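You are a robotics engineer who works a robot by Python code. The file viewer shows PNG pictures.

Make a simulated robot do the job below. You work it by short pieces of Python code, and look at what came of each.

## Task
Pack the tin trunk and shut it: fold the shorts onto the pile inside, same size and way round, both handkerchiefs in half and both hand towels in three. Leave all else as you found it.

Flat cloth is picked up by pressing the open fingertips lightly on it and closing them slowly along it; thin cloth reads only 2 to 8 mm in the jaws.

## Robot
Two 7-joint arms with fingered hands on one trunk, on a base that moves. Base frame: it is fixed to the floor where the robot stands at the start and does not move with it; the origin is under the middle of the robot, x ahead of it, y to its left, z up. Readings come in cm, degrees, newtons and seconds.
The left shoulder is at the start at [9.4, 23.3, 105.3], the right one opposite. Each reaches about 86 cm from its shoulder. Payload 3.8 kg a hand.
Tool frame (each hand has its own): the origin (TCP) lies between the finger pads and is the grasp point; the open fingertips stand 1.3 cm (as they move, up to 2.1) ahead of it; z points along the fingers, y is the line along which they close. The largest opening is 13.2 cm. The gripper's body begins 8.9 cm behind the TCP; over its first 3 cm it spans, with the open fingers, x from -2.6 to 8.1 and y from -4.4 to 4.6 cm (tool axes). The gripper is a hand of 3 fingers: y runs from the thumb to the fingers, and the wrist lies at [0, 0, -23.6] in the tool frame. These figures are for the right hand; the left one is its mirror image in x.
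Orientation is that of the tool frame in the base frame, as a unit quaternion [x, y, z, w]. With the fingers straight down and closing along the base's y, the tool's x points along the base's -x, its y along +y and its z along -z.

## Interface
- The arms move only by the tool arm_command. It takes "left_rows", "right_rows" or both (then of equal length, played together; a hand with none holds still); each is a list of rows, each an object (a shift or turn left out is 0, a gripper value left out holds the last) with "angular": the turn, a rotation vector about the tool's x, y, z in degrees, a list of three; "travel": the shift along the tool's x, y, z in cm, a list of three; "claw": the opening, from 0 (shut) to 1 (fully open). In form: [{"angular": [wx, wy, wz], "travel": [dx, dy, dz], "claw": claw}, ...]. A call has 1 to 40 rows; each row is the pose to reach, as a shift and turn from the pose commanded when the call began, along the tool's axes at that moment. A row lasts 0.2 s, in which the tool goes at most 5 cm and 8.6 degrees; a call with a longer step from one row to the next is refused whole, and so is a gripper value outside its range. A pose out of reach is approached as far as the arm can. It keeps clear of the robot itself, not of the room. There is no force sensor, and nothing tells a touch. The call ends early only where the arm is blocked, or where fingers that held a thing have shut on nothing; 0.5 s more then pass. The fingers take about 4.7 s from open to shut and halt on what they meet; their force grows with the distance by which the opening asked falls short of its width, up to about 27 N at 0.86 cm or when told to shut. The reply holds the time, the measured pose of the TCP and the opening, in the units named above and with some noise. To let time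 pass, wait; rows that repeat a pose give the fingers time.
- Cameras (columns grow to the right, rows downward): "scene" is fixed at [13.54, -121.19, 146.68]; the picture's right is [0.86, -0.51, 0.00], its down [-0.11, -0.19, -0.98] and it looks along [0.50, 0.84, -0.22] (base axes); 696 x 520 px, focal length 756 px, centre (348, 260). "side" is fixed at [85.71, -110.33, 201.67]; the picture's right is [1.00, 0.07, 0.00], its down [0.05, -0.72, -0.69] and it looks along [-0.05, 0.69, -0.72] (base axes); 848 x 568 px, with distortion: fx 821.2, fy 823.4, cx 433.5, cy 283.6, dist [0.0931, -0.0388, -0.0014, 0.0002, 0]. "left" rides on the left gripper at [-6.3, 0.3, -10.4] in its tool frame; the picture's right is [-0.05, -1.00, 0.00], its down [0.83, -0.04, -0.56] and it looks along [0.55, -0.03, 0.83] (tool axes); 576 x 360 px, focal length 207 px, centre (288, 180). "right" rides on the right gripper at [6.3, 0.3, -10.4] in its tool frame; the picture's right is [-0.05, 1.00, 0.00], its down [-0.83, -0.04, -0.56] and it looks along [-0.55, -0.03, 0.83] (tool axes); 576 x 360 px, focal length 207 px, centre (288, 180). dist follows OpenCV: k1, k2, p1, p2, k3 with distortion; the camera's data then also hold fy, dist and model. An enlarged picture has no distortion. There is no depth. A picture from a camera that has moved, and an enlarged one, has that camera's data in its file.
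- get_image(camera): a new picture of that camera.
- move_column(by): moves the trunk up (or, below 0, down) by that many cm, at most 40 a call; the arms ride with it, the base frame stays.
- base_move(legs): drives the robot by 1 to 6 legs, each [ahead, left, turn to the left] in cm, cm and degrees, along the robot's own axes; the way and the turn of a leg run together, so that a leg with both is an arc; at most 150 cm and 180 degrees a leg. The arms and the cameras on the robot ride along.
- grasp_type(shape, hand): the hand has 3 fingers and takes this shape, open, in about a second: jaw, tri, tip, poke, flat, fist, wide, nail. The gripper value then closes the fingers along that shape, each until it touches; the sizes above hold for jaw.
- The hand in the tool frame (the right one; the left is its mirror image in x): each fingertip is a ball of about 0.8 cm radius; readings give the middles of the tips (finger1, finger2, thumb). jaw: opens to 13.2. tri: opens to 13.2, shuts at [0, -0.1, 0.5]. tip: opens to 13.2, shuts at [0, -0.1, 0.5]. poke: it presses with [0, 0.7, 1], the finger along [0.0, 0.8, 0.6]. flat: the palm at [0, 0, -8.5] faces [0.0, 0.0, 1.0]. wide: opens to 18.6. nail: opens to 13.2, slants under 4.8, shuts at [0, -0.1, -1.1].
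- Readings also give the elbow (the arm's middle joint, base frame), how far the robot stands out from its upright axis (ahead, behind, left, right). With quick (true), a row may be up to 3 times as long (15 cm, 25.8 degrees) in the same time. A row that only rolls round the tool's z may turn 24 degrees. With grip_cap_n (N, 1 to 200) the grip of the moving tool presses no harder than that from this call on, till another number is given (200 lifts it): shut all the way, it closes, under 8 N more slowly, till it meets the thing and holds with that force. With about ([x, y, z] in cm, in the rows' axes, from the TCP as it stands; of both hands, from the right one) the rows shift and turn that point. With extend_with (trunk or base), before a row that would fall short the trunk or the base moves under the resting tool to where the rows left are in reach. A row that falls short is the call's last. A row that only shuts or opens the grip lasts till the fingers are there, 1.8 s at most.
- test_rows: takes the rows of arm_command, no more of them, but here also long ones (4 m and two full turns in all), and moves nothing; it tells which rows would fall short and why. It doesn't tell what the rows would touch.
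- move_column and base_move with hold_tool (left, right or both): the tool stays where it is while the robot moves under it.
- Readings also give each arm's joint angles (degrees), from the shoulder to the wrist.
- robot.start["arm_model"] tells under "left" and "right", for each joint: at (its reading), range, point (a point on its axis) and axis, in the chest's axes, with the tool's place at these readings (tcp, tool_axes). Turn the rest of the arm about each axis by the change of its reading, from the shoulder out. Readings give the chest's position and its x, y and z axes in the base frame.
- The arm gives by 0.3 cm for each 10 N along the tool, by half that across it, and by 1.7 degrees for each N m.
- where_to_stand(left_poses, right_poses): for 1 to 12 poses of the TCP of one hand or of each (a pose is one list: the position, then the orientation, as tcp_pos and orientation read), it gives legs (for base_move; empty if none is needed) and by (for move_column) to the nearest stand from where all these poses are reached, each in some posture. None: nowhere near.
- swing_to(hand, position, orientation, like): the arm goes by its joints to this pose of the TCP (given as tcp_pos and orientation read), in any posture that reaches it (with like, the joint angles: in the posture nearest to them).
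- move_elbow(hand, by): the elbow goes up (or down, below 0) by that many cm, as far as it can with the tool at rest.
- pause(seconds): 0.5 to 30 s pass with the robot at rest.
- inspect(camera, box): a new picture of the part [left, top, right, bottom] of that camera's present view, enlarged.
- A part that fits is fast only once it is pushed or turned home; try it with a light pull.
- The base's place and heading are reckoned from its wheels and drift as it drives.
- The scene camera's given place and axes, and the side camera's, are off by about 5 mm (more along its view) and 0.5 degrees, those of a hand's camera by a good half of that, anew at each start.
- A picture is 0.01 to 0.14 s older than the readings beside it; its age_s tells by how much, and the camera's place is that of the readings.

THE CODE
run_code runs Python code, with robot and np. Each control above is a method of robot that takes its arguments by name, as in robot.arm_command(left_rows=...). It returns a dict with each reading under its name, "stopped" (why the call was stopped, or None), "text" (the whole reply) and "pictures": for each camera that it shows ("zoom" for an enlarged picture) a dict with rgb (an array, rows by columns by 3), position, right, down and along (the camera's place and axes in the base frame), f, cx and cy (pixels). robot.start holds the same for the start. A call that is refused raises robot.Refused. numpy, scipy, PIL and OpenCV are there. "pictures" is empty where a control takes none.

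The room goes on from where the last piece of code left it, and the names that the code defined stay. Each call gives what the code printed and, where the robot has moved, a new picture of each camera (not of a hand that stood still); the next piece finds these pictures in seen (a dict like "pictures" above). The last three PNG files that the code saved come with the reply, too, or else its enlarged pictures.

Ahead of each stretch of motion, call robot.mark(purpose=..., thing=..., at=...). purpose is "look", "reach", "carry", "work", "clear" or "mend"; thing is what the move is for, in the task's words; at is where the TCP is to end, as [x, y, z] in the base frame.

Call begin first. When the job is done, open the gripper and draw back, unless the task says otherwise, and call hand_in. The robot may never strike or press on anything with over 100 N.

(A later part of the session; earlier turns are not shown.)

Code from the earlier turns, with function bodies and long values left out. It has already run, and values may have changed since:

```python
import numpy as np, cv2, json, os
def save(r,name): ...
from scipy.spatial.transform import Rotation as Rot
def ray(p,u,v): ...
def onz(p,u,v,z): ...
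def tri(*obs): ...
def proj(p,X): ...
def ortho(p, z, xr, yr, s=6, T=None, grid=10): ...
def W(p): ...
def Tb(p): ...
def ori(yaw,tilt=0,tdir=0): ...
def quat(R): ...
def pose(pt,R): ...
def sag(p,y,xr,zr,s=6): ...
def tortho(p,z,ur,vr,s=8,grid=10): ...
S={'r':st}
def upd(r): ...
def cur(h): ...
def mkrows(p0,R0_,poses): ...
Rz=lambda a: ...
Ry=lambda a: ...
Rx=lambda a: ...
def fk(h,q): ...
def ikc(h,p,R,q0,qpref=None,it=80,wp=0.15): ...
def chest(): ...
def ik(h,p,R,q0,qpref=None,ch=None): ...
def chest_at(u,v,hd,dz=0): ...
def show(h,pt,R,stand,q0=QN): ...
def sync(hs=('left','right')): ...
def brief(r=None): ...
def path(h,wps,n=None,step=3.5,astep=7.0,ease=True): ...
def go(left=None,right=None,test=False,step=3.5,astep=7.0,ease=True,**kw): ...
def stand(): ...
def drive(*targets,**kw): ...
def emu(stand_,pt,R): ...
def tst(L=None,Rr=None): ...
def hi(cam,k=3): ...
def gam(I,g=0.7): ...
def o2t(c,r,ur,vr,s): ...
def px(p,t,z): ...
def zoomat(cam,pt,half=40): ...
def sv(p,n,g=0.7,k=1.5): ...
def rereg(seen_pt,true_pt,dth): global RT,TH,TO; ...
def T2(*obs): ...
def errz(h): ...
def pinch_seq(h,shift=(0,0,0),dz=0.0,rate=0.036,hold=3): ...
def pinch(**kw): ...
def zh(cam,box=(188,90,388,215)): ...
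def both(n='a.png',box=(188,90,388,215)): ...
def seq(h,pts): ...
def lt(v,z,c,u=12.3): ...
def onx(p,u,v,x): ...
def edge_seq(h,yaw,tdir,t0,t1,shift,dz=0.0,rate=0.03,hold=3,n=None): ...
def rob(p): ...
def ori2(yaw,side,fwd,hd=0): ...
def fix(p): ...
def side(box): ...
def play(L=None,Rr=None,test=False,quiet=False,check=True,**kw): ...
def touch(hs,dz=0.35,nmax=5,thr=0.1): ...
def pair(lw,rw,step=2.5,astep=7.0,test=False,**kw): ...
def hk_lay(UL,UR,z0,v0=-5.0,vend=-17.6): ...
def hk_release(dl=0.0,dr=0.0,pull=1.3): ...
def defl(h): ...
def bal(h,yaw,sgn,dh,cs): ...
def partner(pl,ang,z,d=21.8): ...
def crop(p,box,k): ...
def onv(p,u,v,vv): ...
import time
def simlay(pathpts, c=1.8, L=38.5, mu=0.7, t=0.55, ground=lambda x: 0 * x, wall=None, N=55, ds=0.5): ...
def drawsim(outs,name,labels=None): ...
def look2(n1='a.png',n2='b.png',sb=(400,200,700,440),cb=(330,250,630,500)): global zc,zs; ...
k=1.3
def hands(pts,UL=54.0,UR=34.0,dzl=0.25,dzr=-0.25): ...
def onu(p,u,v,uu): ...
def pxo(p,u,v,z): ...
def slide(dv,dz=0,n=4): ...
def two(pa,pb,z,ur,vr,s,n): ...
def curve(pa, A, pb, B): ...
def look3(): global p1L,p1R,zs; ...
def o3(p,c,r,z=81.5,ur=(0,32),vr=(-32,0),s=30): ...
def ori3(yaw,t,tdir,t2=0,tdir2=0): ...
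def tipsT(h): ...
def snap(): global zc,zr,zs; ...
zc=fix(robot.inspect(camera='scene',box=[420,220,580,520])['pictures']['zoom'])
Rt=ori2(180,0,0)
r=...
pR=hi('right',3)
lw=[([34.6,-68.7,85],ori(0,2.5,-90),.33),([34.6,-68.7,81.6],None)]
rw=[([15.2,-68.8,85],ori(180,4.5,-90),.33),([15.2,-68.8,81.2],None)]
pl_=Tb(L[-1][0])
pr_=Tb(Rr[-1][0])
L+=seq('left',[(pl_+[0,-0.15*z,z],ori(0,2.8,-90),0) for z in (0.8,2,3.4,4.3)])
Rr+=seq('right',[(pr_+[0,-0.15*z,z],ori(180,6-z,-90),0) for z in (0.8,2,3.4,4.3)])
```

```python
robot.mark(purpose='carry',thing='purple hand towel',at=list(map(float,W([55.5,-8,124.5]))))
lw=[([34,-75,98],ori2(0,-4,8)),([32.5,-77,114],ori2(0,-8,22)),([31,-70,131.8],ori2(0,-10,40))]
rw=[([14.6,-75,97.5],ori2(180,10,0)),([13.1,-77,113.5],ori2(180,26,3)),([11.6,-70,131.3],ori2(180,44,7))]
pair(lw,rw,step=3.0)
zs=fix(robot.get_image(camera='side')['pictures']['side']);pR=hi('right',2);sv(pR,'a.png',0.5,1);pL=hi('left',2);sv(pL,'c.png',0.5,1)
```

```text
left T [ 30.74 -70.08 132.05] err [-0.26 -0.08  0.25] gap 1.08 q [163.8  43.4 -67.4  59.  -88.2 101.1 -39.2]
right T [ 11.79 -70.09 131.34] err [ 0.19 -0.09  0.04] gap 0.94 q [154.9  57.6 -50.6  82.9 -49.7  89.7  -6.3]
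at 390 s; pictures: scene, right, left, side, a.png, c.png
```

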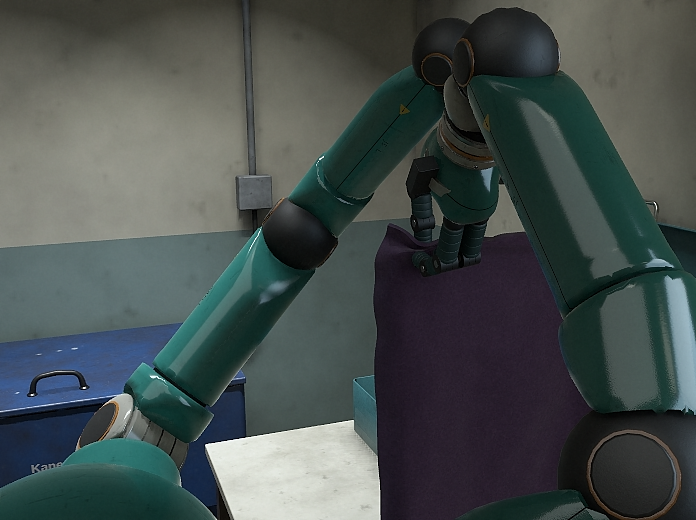

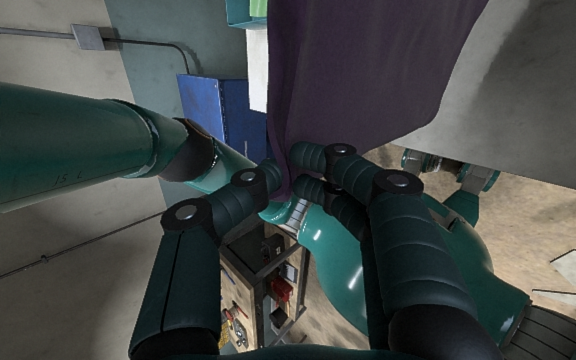

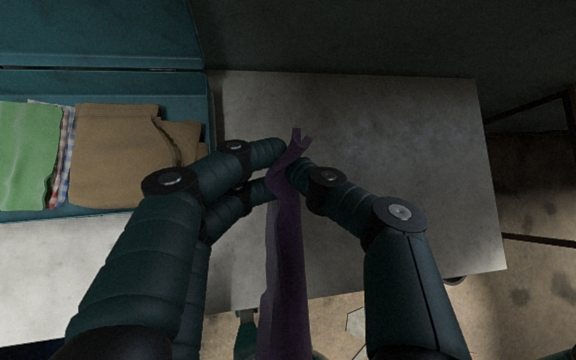

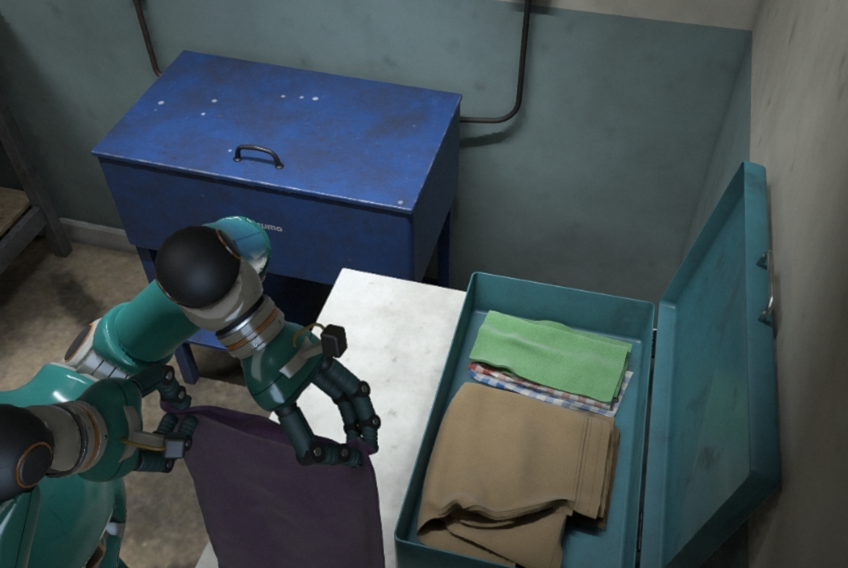

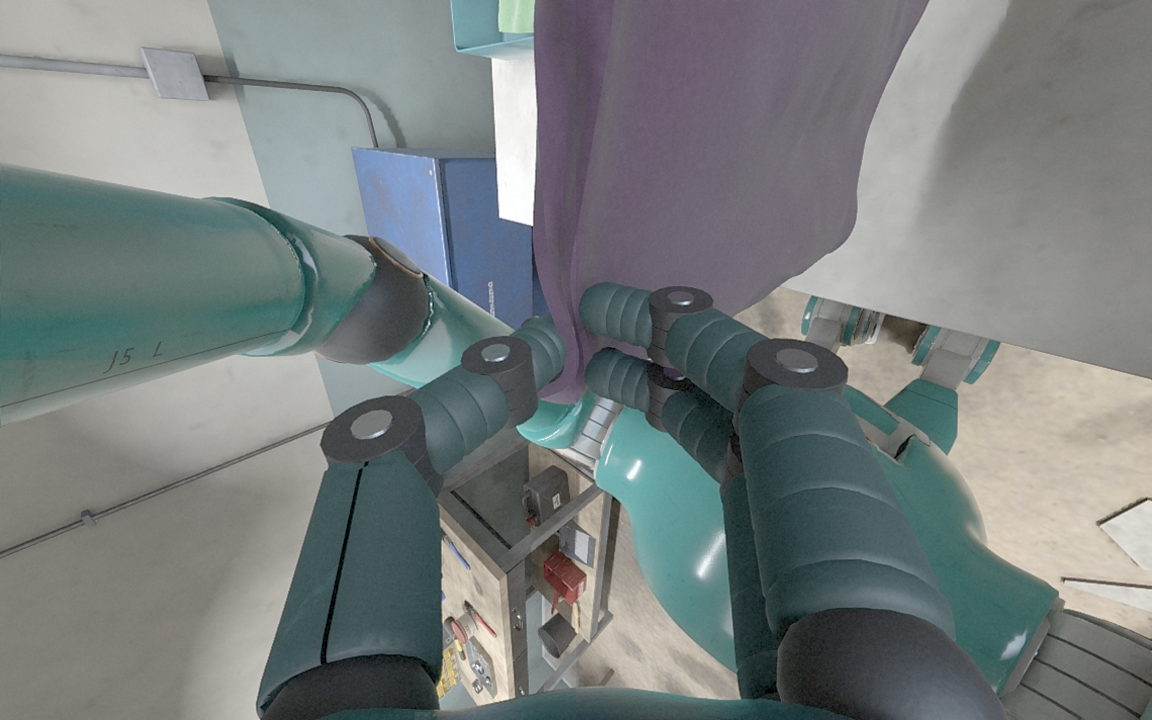

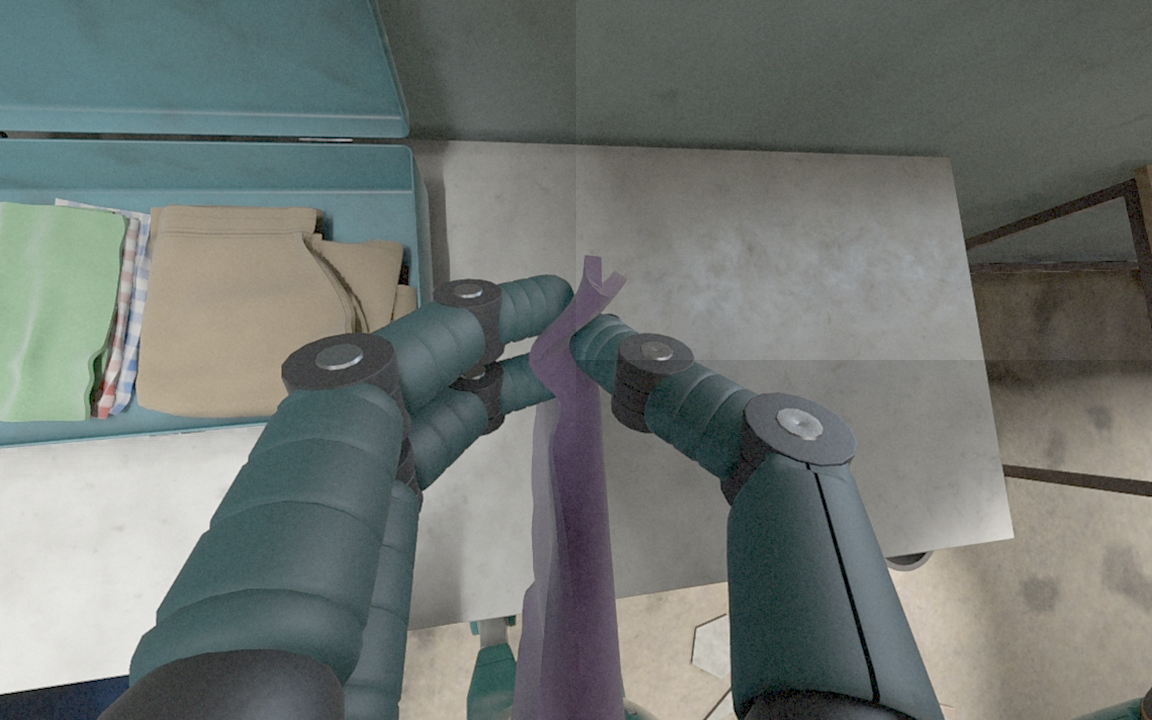

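```python
drive((-18,-26.5,-4));time.sleep(1.5)
pL=hi('left',3);gam(tortho(pL,91,(20,70),(-65,5),14,5),0.7).save('a.png')
ps=fix(hi('side',2));pc=fix(hi('scene',2));sv(crop(ps,(640,240,1340,860),1.8),'b.png',0.6,1);sv(crop(pc,(560,280,1160,960),1.6),'c.png',0.6,1);brief()
```

```text
stand [-17.9 -27.6  -4.8] None
left T [ 37.75 -30.06 132.01] err [0. 0. 0.] gap 1.08 q [163.8  43.4 -67.4  59.2 -88.2 101.1 -39.1]
right T [ 18.87 -28.41 131.33] err [0. 0. 0.] gap 0.94 q [154.8  57.7 -50.6  83.1 -49.7  89.5  -6.3]
at 400 s; pictures: scene, right, left, side, a.png, b.png, c.png
```

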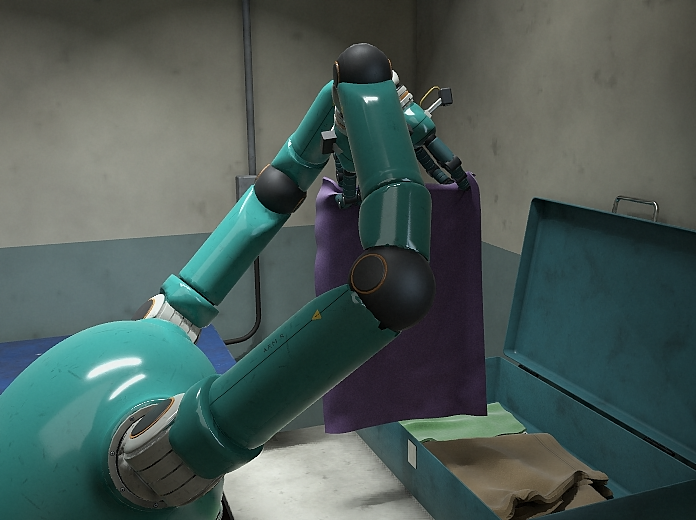

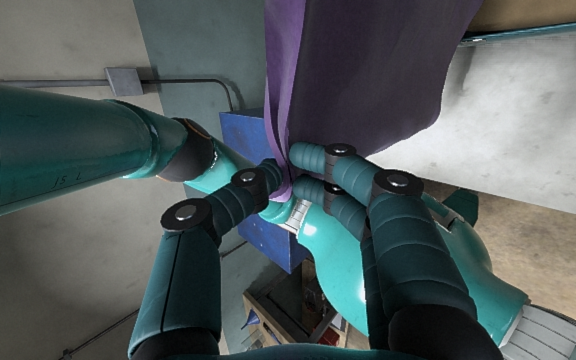

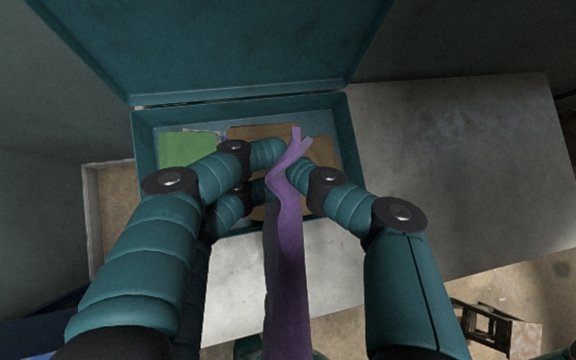

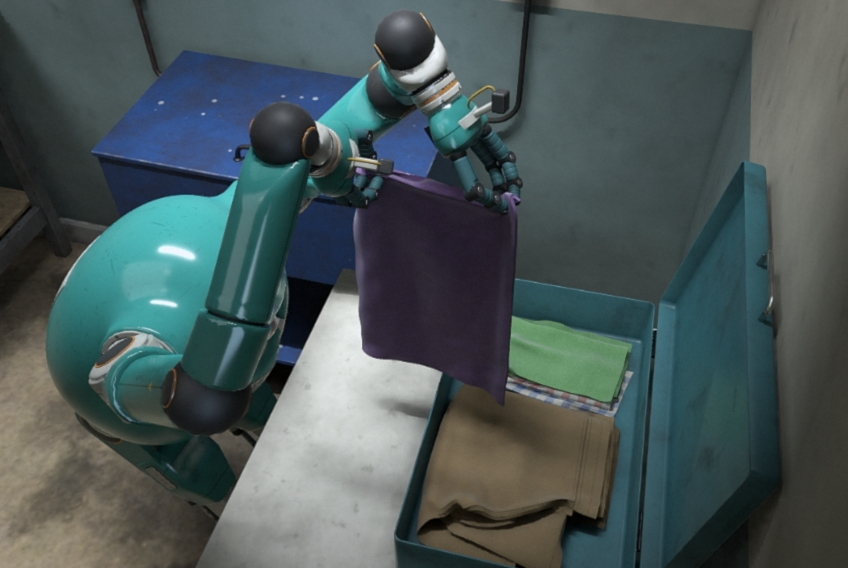

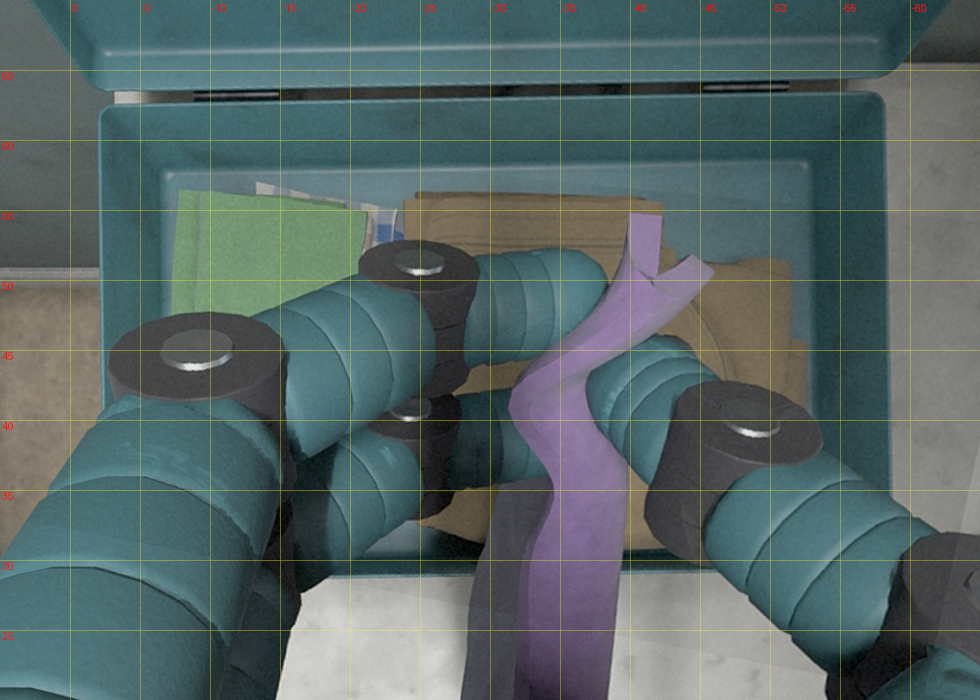

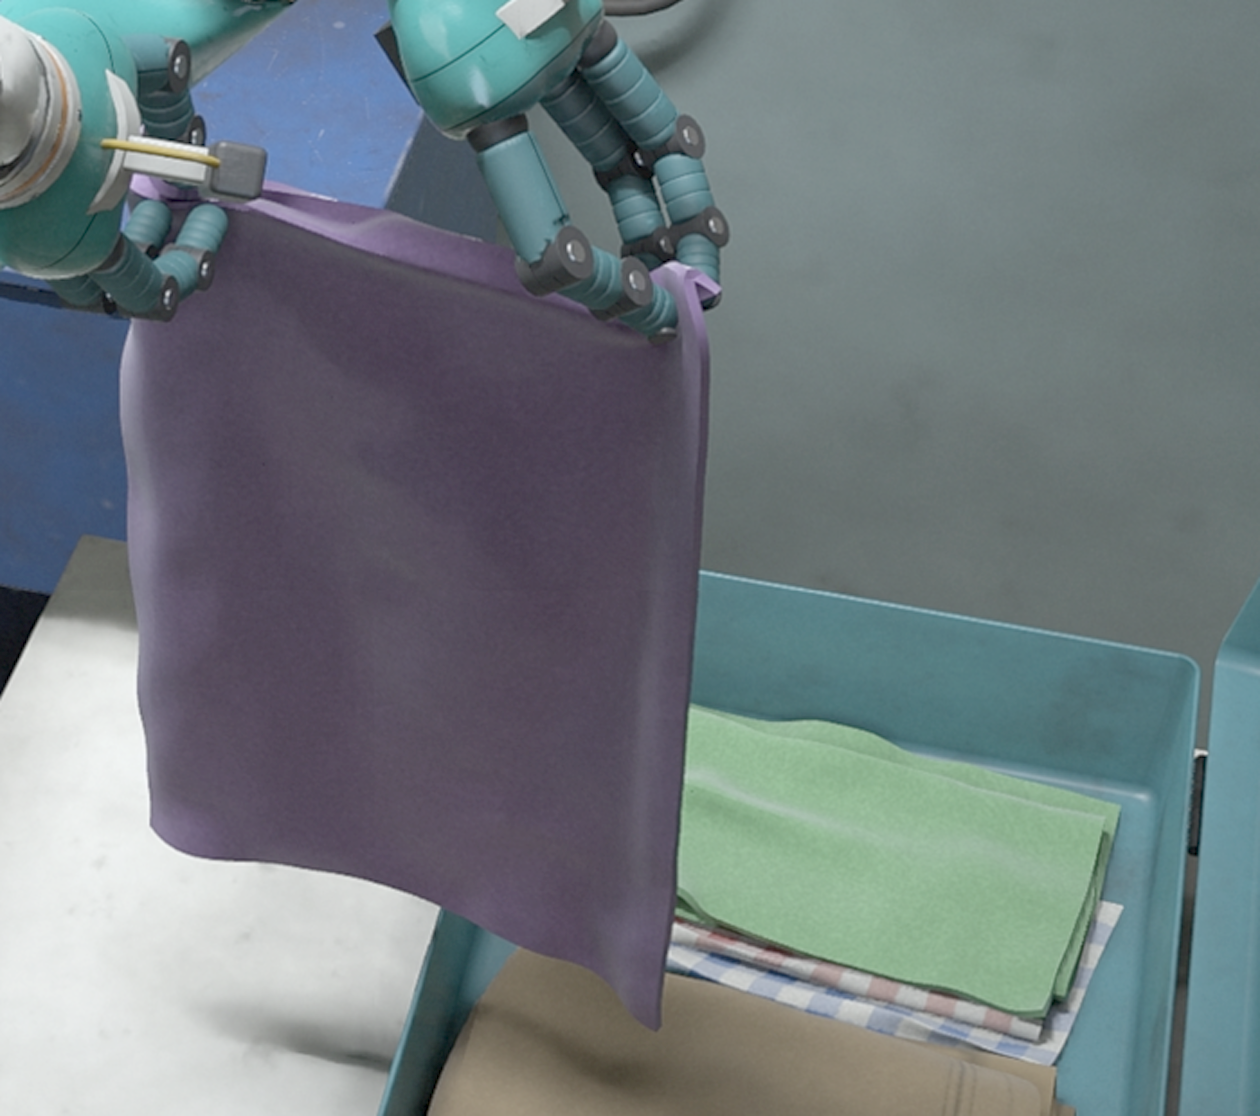

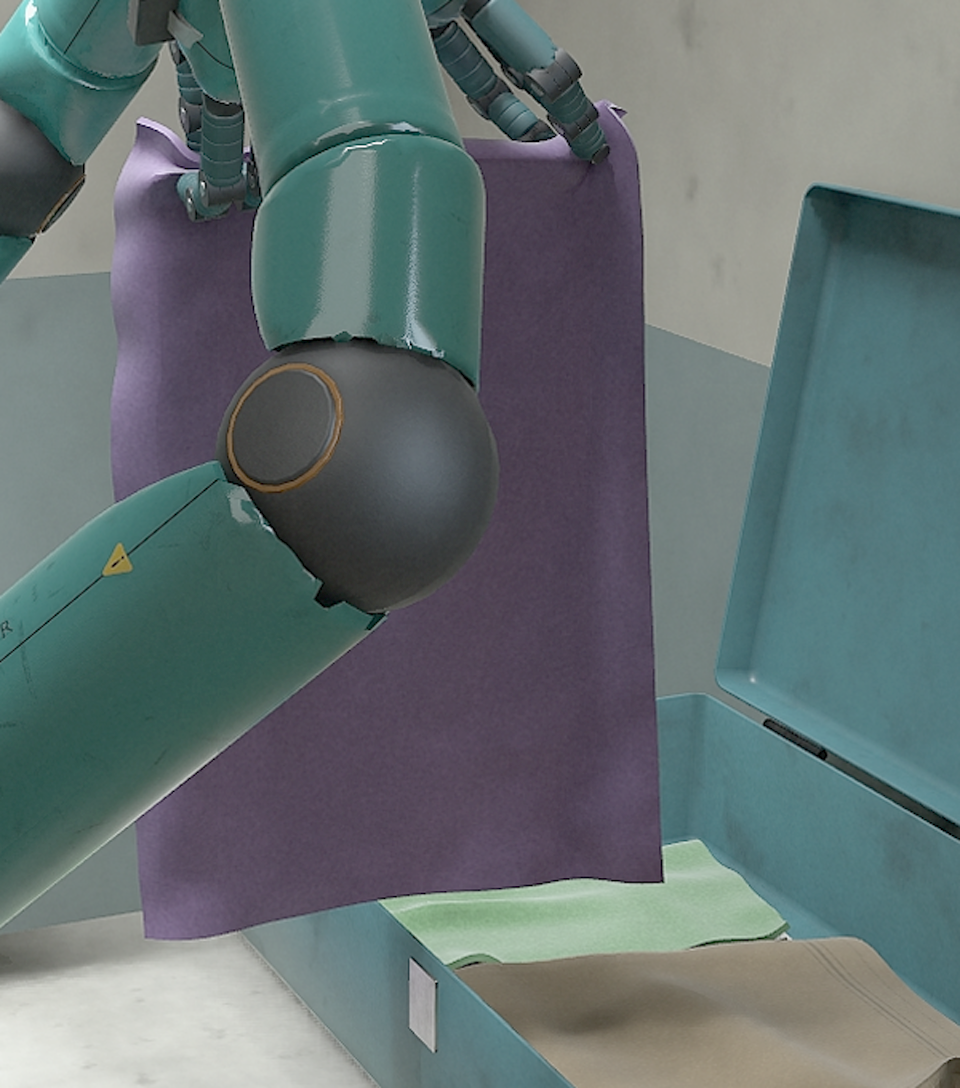

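```python
rereg((62.9,-30.05),(63,-30.65),1.0)
ps=fix(hi('side',2));pc=fix(hi('scene',2))
S_=lambda x,y:(ps,640+x/1.8,240+y/1.8);C_=lambda x,y:(pc,560+x/1.6,280+y/1.6)
T2(S_(660,1030),C_(663,881));T2(S_(150,822),C_(146,937));T2(S_(718,290),C_(627,112))
curve(ps,[S_(*q)[1:] for q in[(220,859),(350,872),(480,925),(590,968)]],pc,[C_(*q)[1:] for q in[(146,937),(220,936),(320,915),(400,897),(520,886),(600,878),(663,881)]])
T2(S_(1046,1016),C_(787,930));T2(S_(1102,820),C_(700,840))
brief();print(tipsT('left').round(1))
sv(crop(ps,(640,240,1340,860),1.8),'b.png',0.6,1);gam(tortho(hi('left',2),91,(20,70),(-65,5),14,5),0.7).save('a.png')
```

```text
stand [-17.8 -26.8  -5.8]
[ 40.48 -35.98  94.81] [0.19, 0.19]
[ 14.77 -29.33  93.08] [0.38, 0.38]
[ 39.25 -31.77 133.55] [0.07, 0.07]
[ 18.1 -29.8  92.5] 0.02
[ 24.2 -28.7  92.1] 0.0
[ 31.1 -31.2  93.5] 0.0
[ 36.5 -32.5  93.7] 0.02
[ 57.59 -21.95  83.04] [0.19, 0.19]
[59.07 -9.32 83.52] [0.32, 0.32]
left T [ 37.86 -30.22 132.01] err [0. 0. 0.] gap 1.08 q [163.8  43.4 -67.4  59.2 -88.2 101.1 -39.1]
right T [ 19.   -28.25 131.33] err [0. 0. 0.] gap 0.94 q [154.8  57.7 -50.6  83.1 -49.7  89.5  -6.3]
[[ 39.  -29.7 132.4]
 [ 37.3 -29.5 130.9]
 [ 37.7 -31.1 132.1]]
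at 404 s; pictures: b.png, a.png
```

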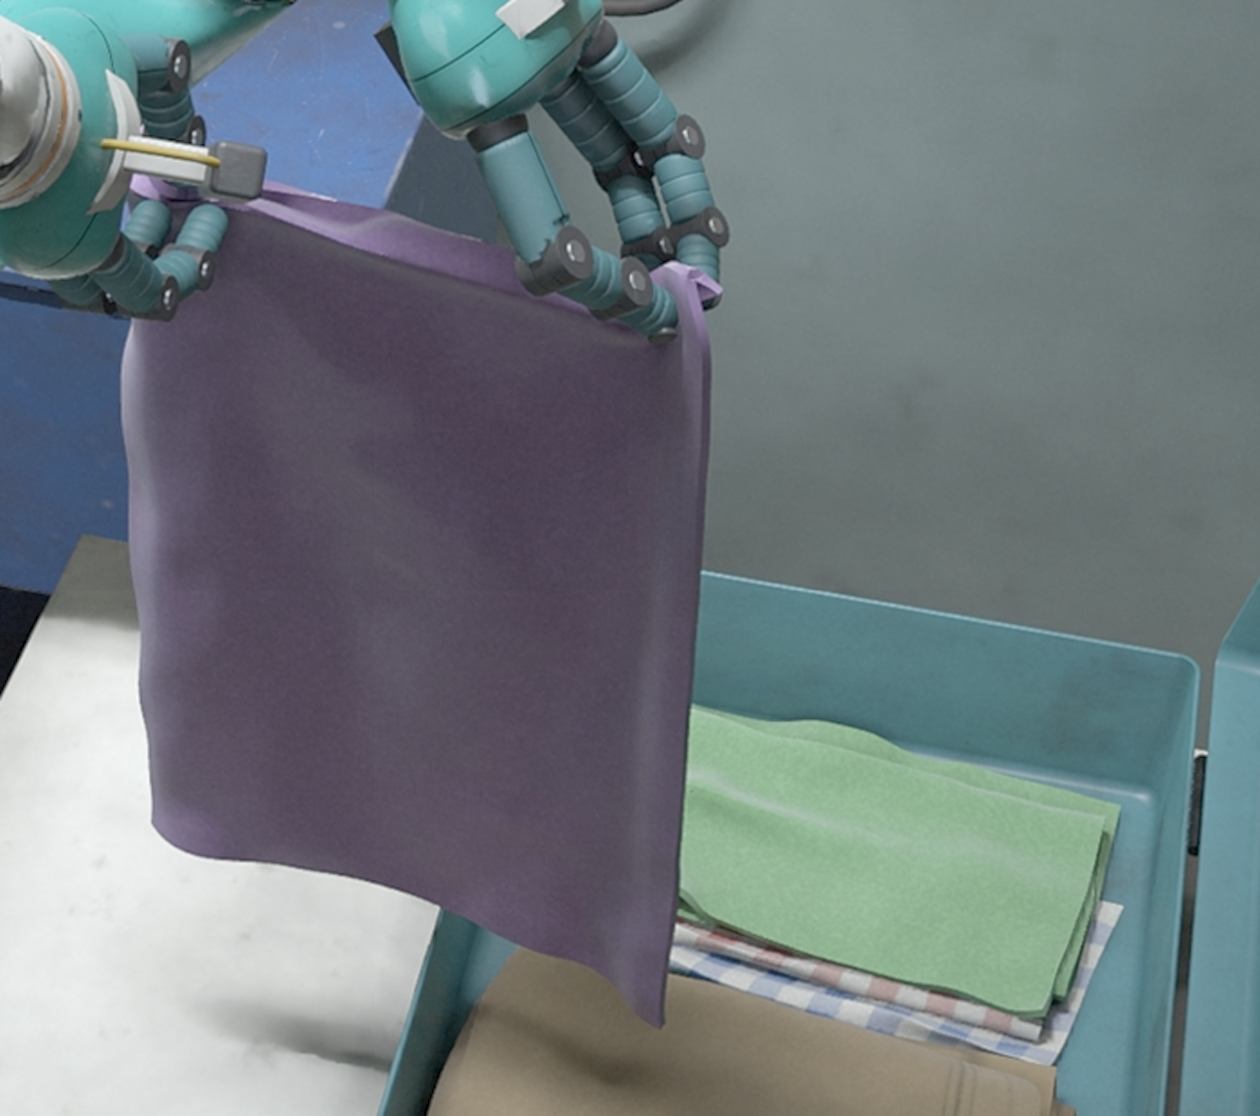

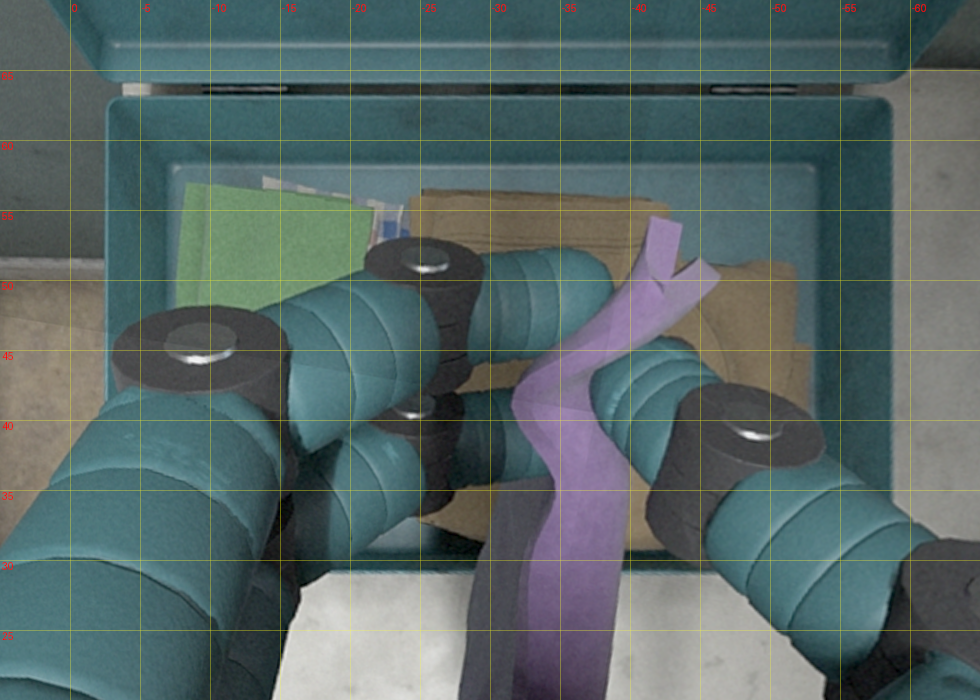

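```python
UL,UR=55.3,36.35
lw=[([46,-21,131.6],ori2(0,-2,45)),([UL-0.8,-12.5,130.6],ori2(0,8,48)),([UL,-10.5,127.5],ori2(0,13,45)),([UL,-7.6,124.6],ori2(0,15,42))]
rw=[([27.1,-19.8,131.5],ori2(180,47,11)),([UR-0.8,-11.7,130.9],ori2(180,48,19)),([UR,-9.7,127.9],ori2(180,46,18)),([UR,-6.8,125.0],ori2(180,44,17))]
pair(lw,rw,step=2.0);time.sleep(1)
look2()
```

```text
left hand would fall short: row 14 (row 14: the arm would meet the other arm; short by 0.8 cm and 1.0 degrees; another posture of the arm reaches the last pose; with extend_with the robot looks for a place from which the rows are in reach)
right hand would fall short: row 14 (row 14: the arm would meet the other arm; short by 0.8 cm and 1.0 degrees; the last pose is in reach with the trunk moved by 10.0 cm; with extend_with the robot looks for a place from which the rows are in reach)
Traceback (most recent call last):
  File "code157", line 4, in <module>
    pair(lw,rw,step=2.0);time.sleep(1)
    ~~~~^^^^^^^^^^^^^^^^
  File "code60", line 15, in pair
    return play(out['left'],out['right'],test,**kw)
  File "code49", line 11, in play
    if not ok: raise RuntimeError('rows would fall short')
               ^^^^^^^^^^^^^^^^^^^^^^^^^^^^^^^^^^^^^^^^^^^
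RuntimeError: rows would fall short
at 406 s; pictures: scene, side
```

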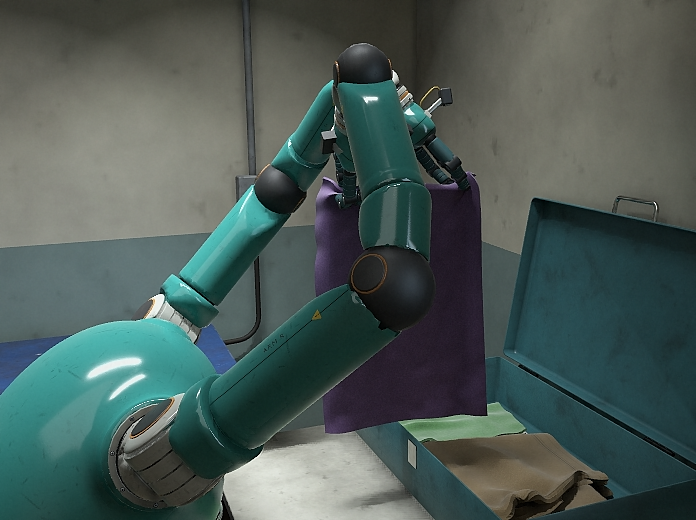

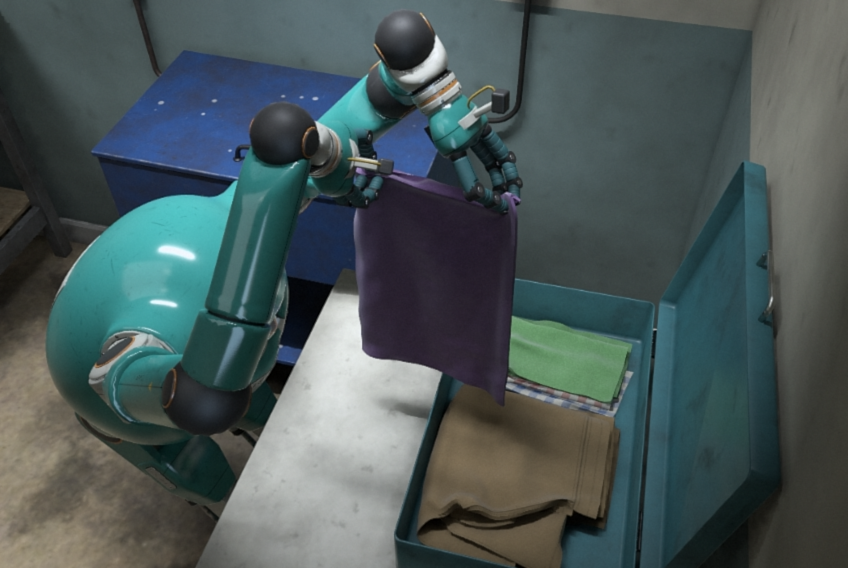

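```python
def hands(pts,dv=0.4):
    lw=[([UL,v-dv,z-0.1],ori2(0,ls,lf)) for v,z,ls,lf,rs,rf in pts];rw=[([UR,v+dv,z+0.2],ori2(180,rs,rf)) for v,z,ls,lf,rs,rf in pts];return lw,rw
lw0=[([46,-21,131.6],ori2(0,-3,45)),([UL-0.8,-12.5,130.6],ori2(0,3,48))]
rw0=[([27.1,-19.8,131.5],ori2(180,49,12)),([UR-0.8,-11.7,130.9],ori2(180,54,22))]
A_=[(-10.1,127.7,7,45,53,21),(-7.2,124.8,9,42,51,20)]
B_=[(-5.9,122.8,9,40,49,18),(-6.4,121.1,9,38,47,17),(-10.3,119.3,7,36,44,13),(-13.3,116.7,5,33,40,10),(-18.0,111.9,0,28,32,4)]
C2=[(-18.2,109.9,0,27,30,3),(-15.6,107,0,25,26,2),(-10.5,102,0,22,22,2),(-5.4,97.1,0,20,20,2)]
D_=[(-4.8,95.1,2,19,20,2),(-6.8,92.7,6,18,20,2),(-11.5,89.2,12,17,20,3),(-16.3,87.2,16,17,20,4)]
l,r_=hands(A_+B_+C2+D_);pair(lw0+l,rw0+r_,step=2.0,test=True);pass
```

```text
every row is in reach
at 409 s; pictures: scene, side
```

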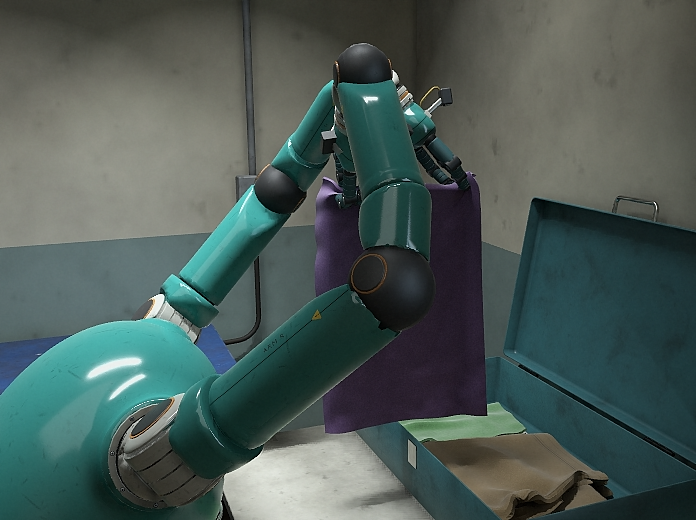

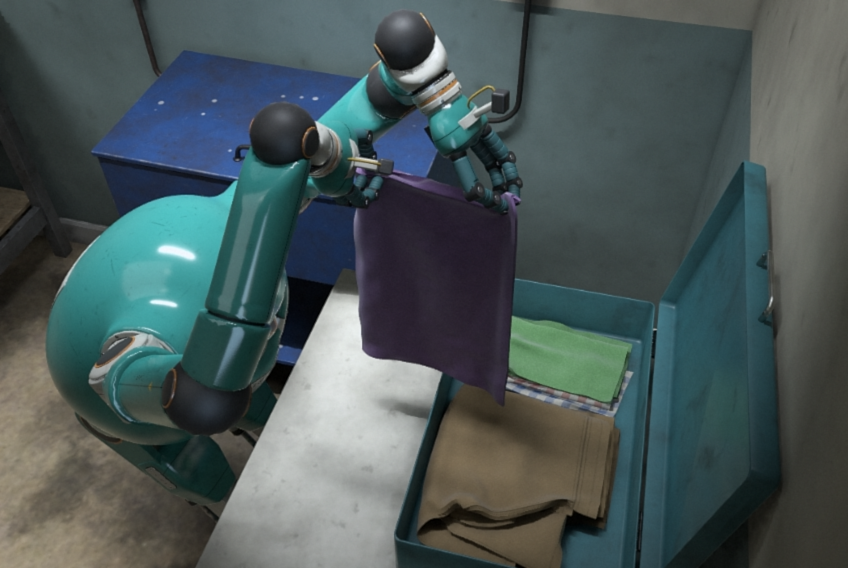

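```python
l,r_=hands(A_);pair(lw0+l,rw0+r_,step=2.0);time.sleep(1)
look2()
```

```text
left T [ 55.15  -7.63 124.88] err [-0.15 -0.03  0.18] gap 1.01 q [ 153.4   54.1  -79.5   48.6 -104.4   94.3  -58.4]
right T [ 36.56  -7.   125.04] err [ 0.21 -0.2   0.04] gap 0.94 q [150.4  22.  -56.9  45.2 -66.5  70.9 -38.4]
at 417 s; pictures: scene, right, left, side, a.png, b.png
```

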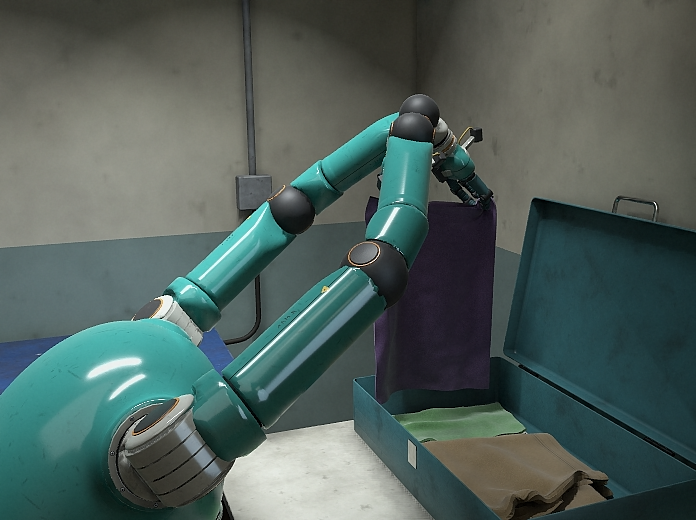

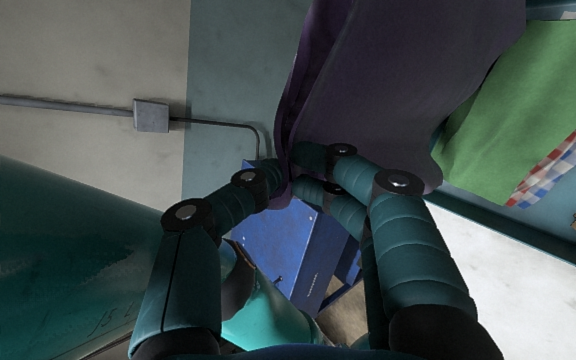

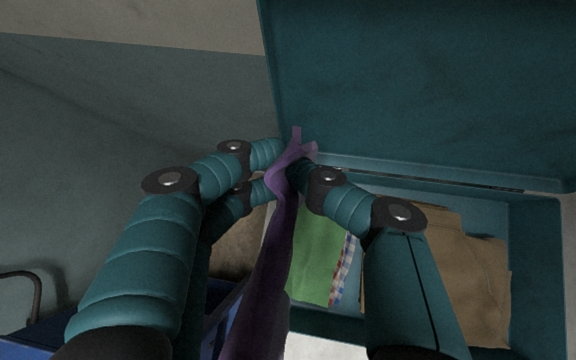

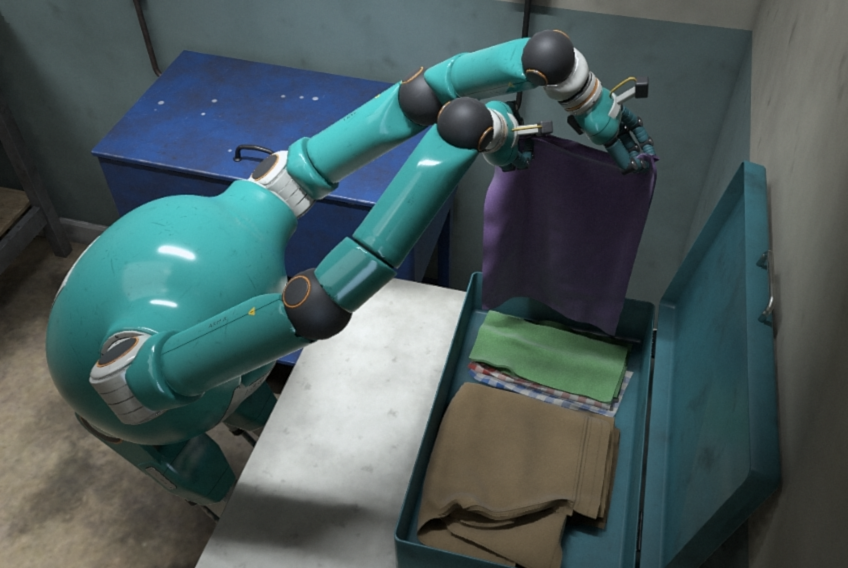

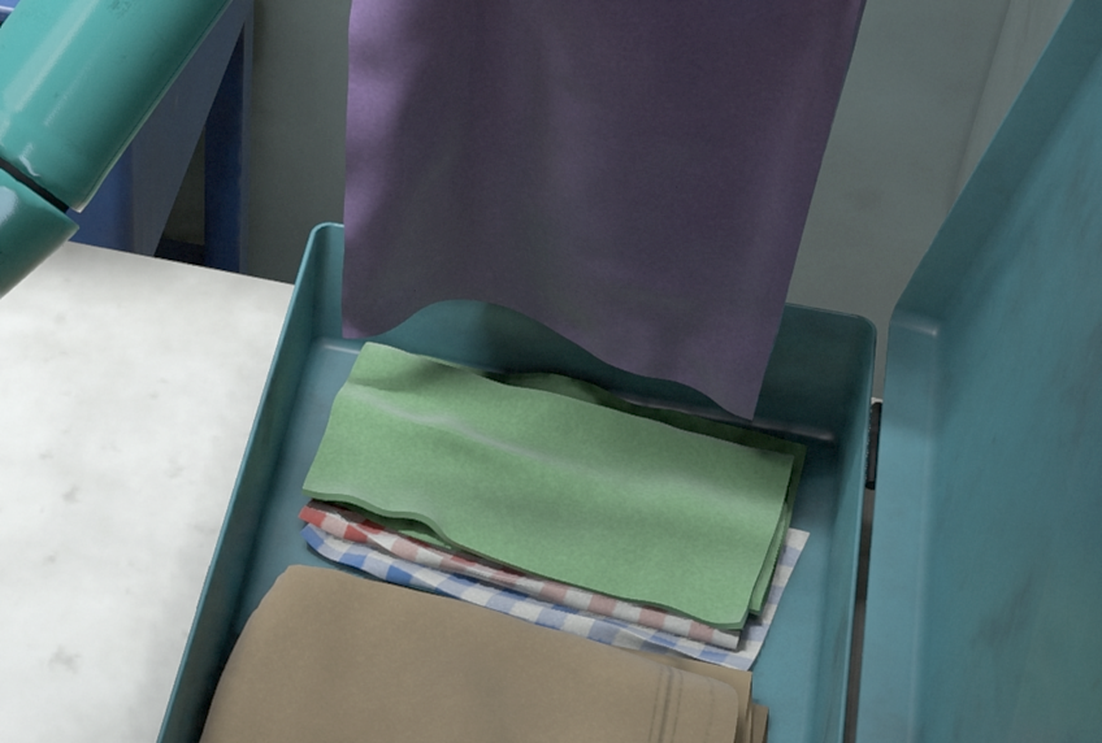

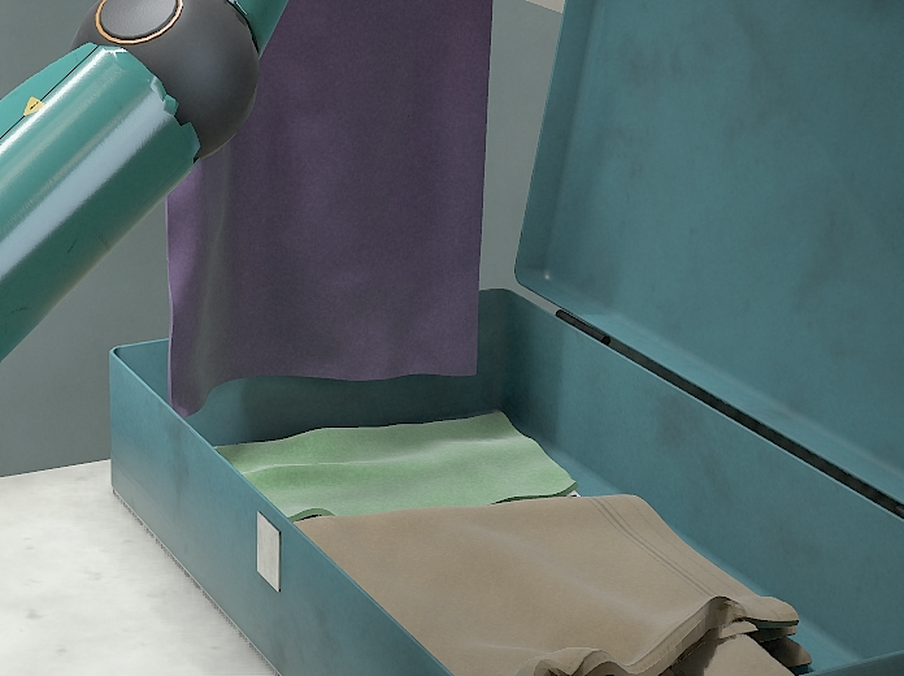

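```python
T2((zs,753/k,418/k),(zc,476/k,374/k));T2((zs,343/k,337/k),(zc,174/k,408/k))
curve(zs,np.array([(380,335),(420,311),(465,300),(530,318),(600,358),(680,383)])/k,zc,np.array([(174,408),(188,416),(203,405),(213,388),(245,377),(300,376),(355,381),(410,374),(476,374)])/k)
```

```text
[56.21 -9.99 87.27] [0.25, 0.25]
[ 31.62 -10.51  88.22] [0.06, 0.06]
[33.5 -8.2 86.5] 0.01
[35.2 -3.7 84.5] 0.01
[37.7 -1.4 83.8] 0.0
[42.1 -4.8 86.8] 0.02
[46.7 -6.9 86.8] 0.02
[51.6 -7.6 86.8] 0.01
at 417 s; pictures: none, as the robot has not moved
```

```python
robot.mark(purpose='work',thing='purple hand towel',at=list(map(float,W([55.8,-18.4,111.8]))))
UL,UR=55.75,36.95
def hands(pts,dv=0.4):
    lw=[([UL,v-dv,z+0.05],ori2(0,ls,lf)) for v,z,ls,lf,rs,rf in pts];rw=[([UR,v+dv,z+0.05],ori2(180,rs,rf)) for v,z,ls,lf,rs,rf in pts];return lw,rw
B_=[(-5.7,122.8,9,40,49,18),(-6.2,121.1,9,38,47,16),(-10.3,119.5,7,36,44,13),(-13.3,116.9,5,33,40,10),(-17.8,112.2,0,28,32,4)]
pair(*hands(B_),step=1.6);look2()
pL=hi('left',3);gam(tortho(pL,83.5,(25,67),(-35,2),22,5),0.5).save('c.png')
```

```text
left T [ 55.64 -18.25 112.21] err [-0.11 -0.05 -0.04] gap 1.01 q [142.9  45.1 -75.6  46.2 -95.3  93.4 -52.7]
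right T [ 36.93 -17.38 112.21] err [-0.02  0.02 -0.04] gap 0.91 q [141.8  30.6 -62.8  56.6 -64.4  86.5 -31.3]
at 421 s; pictures: scene, right, left, side, a.png, b.png, c.png
```

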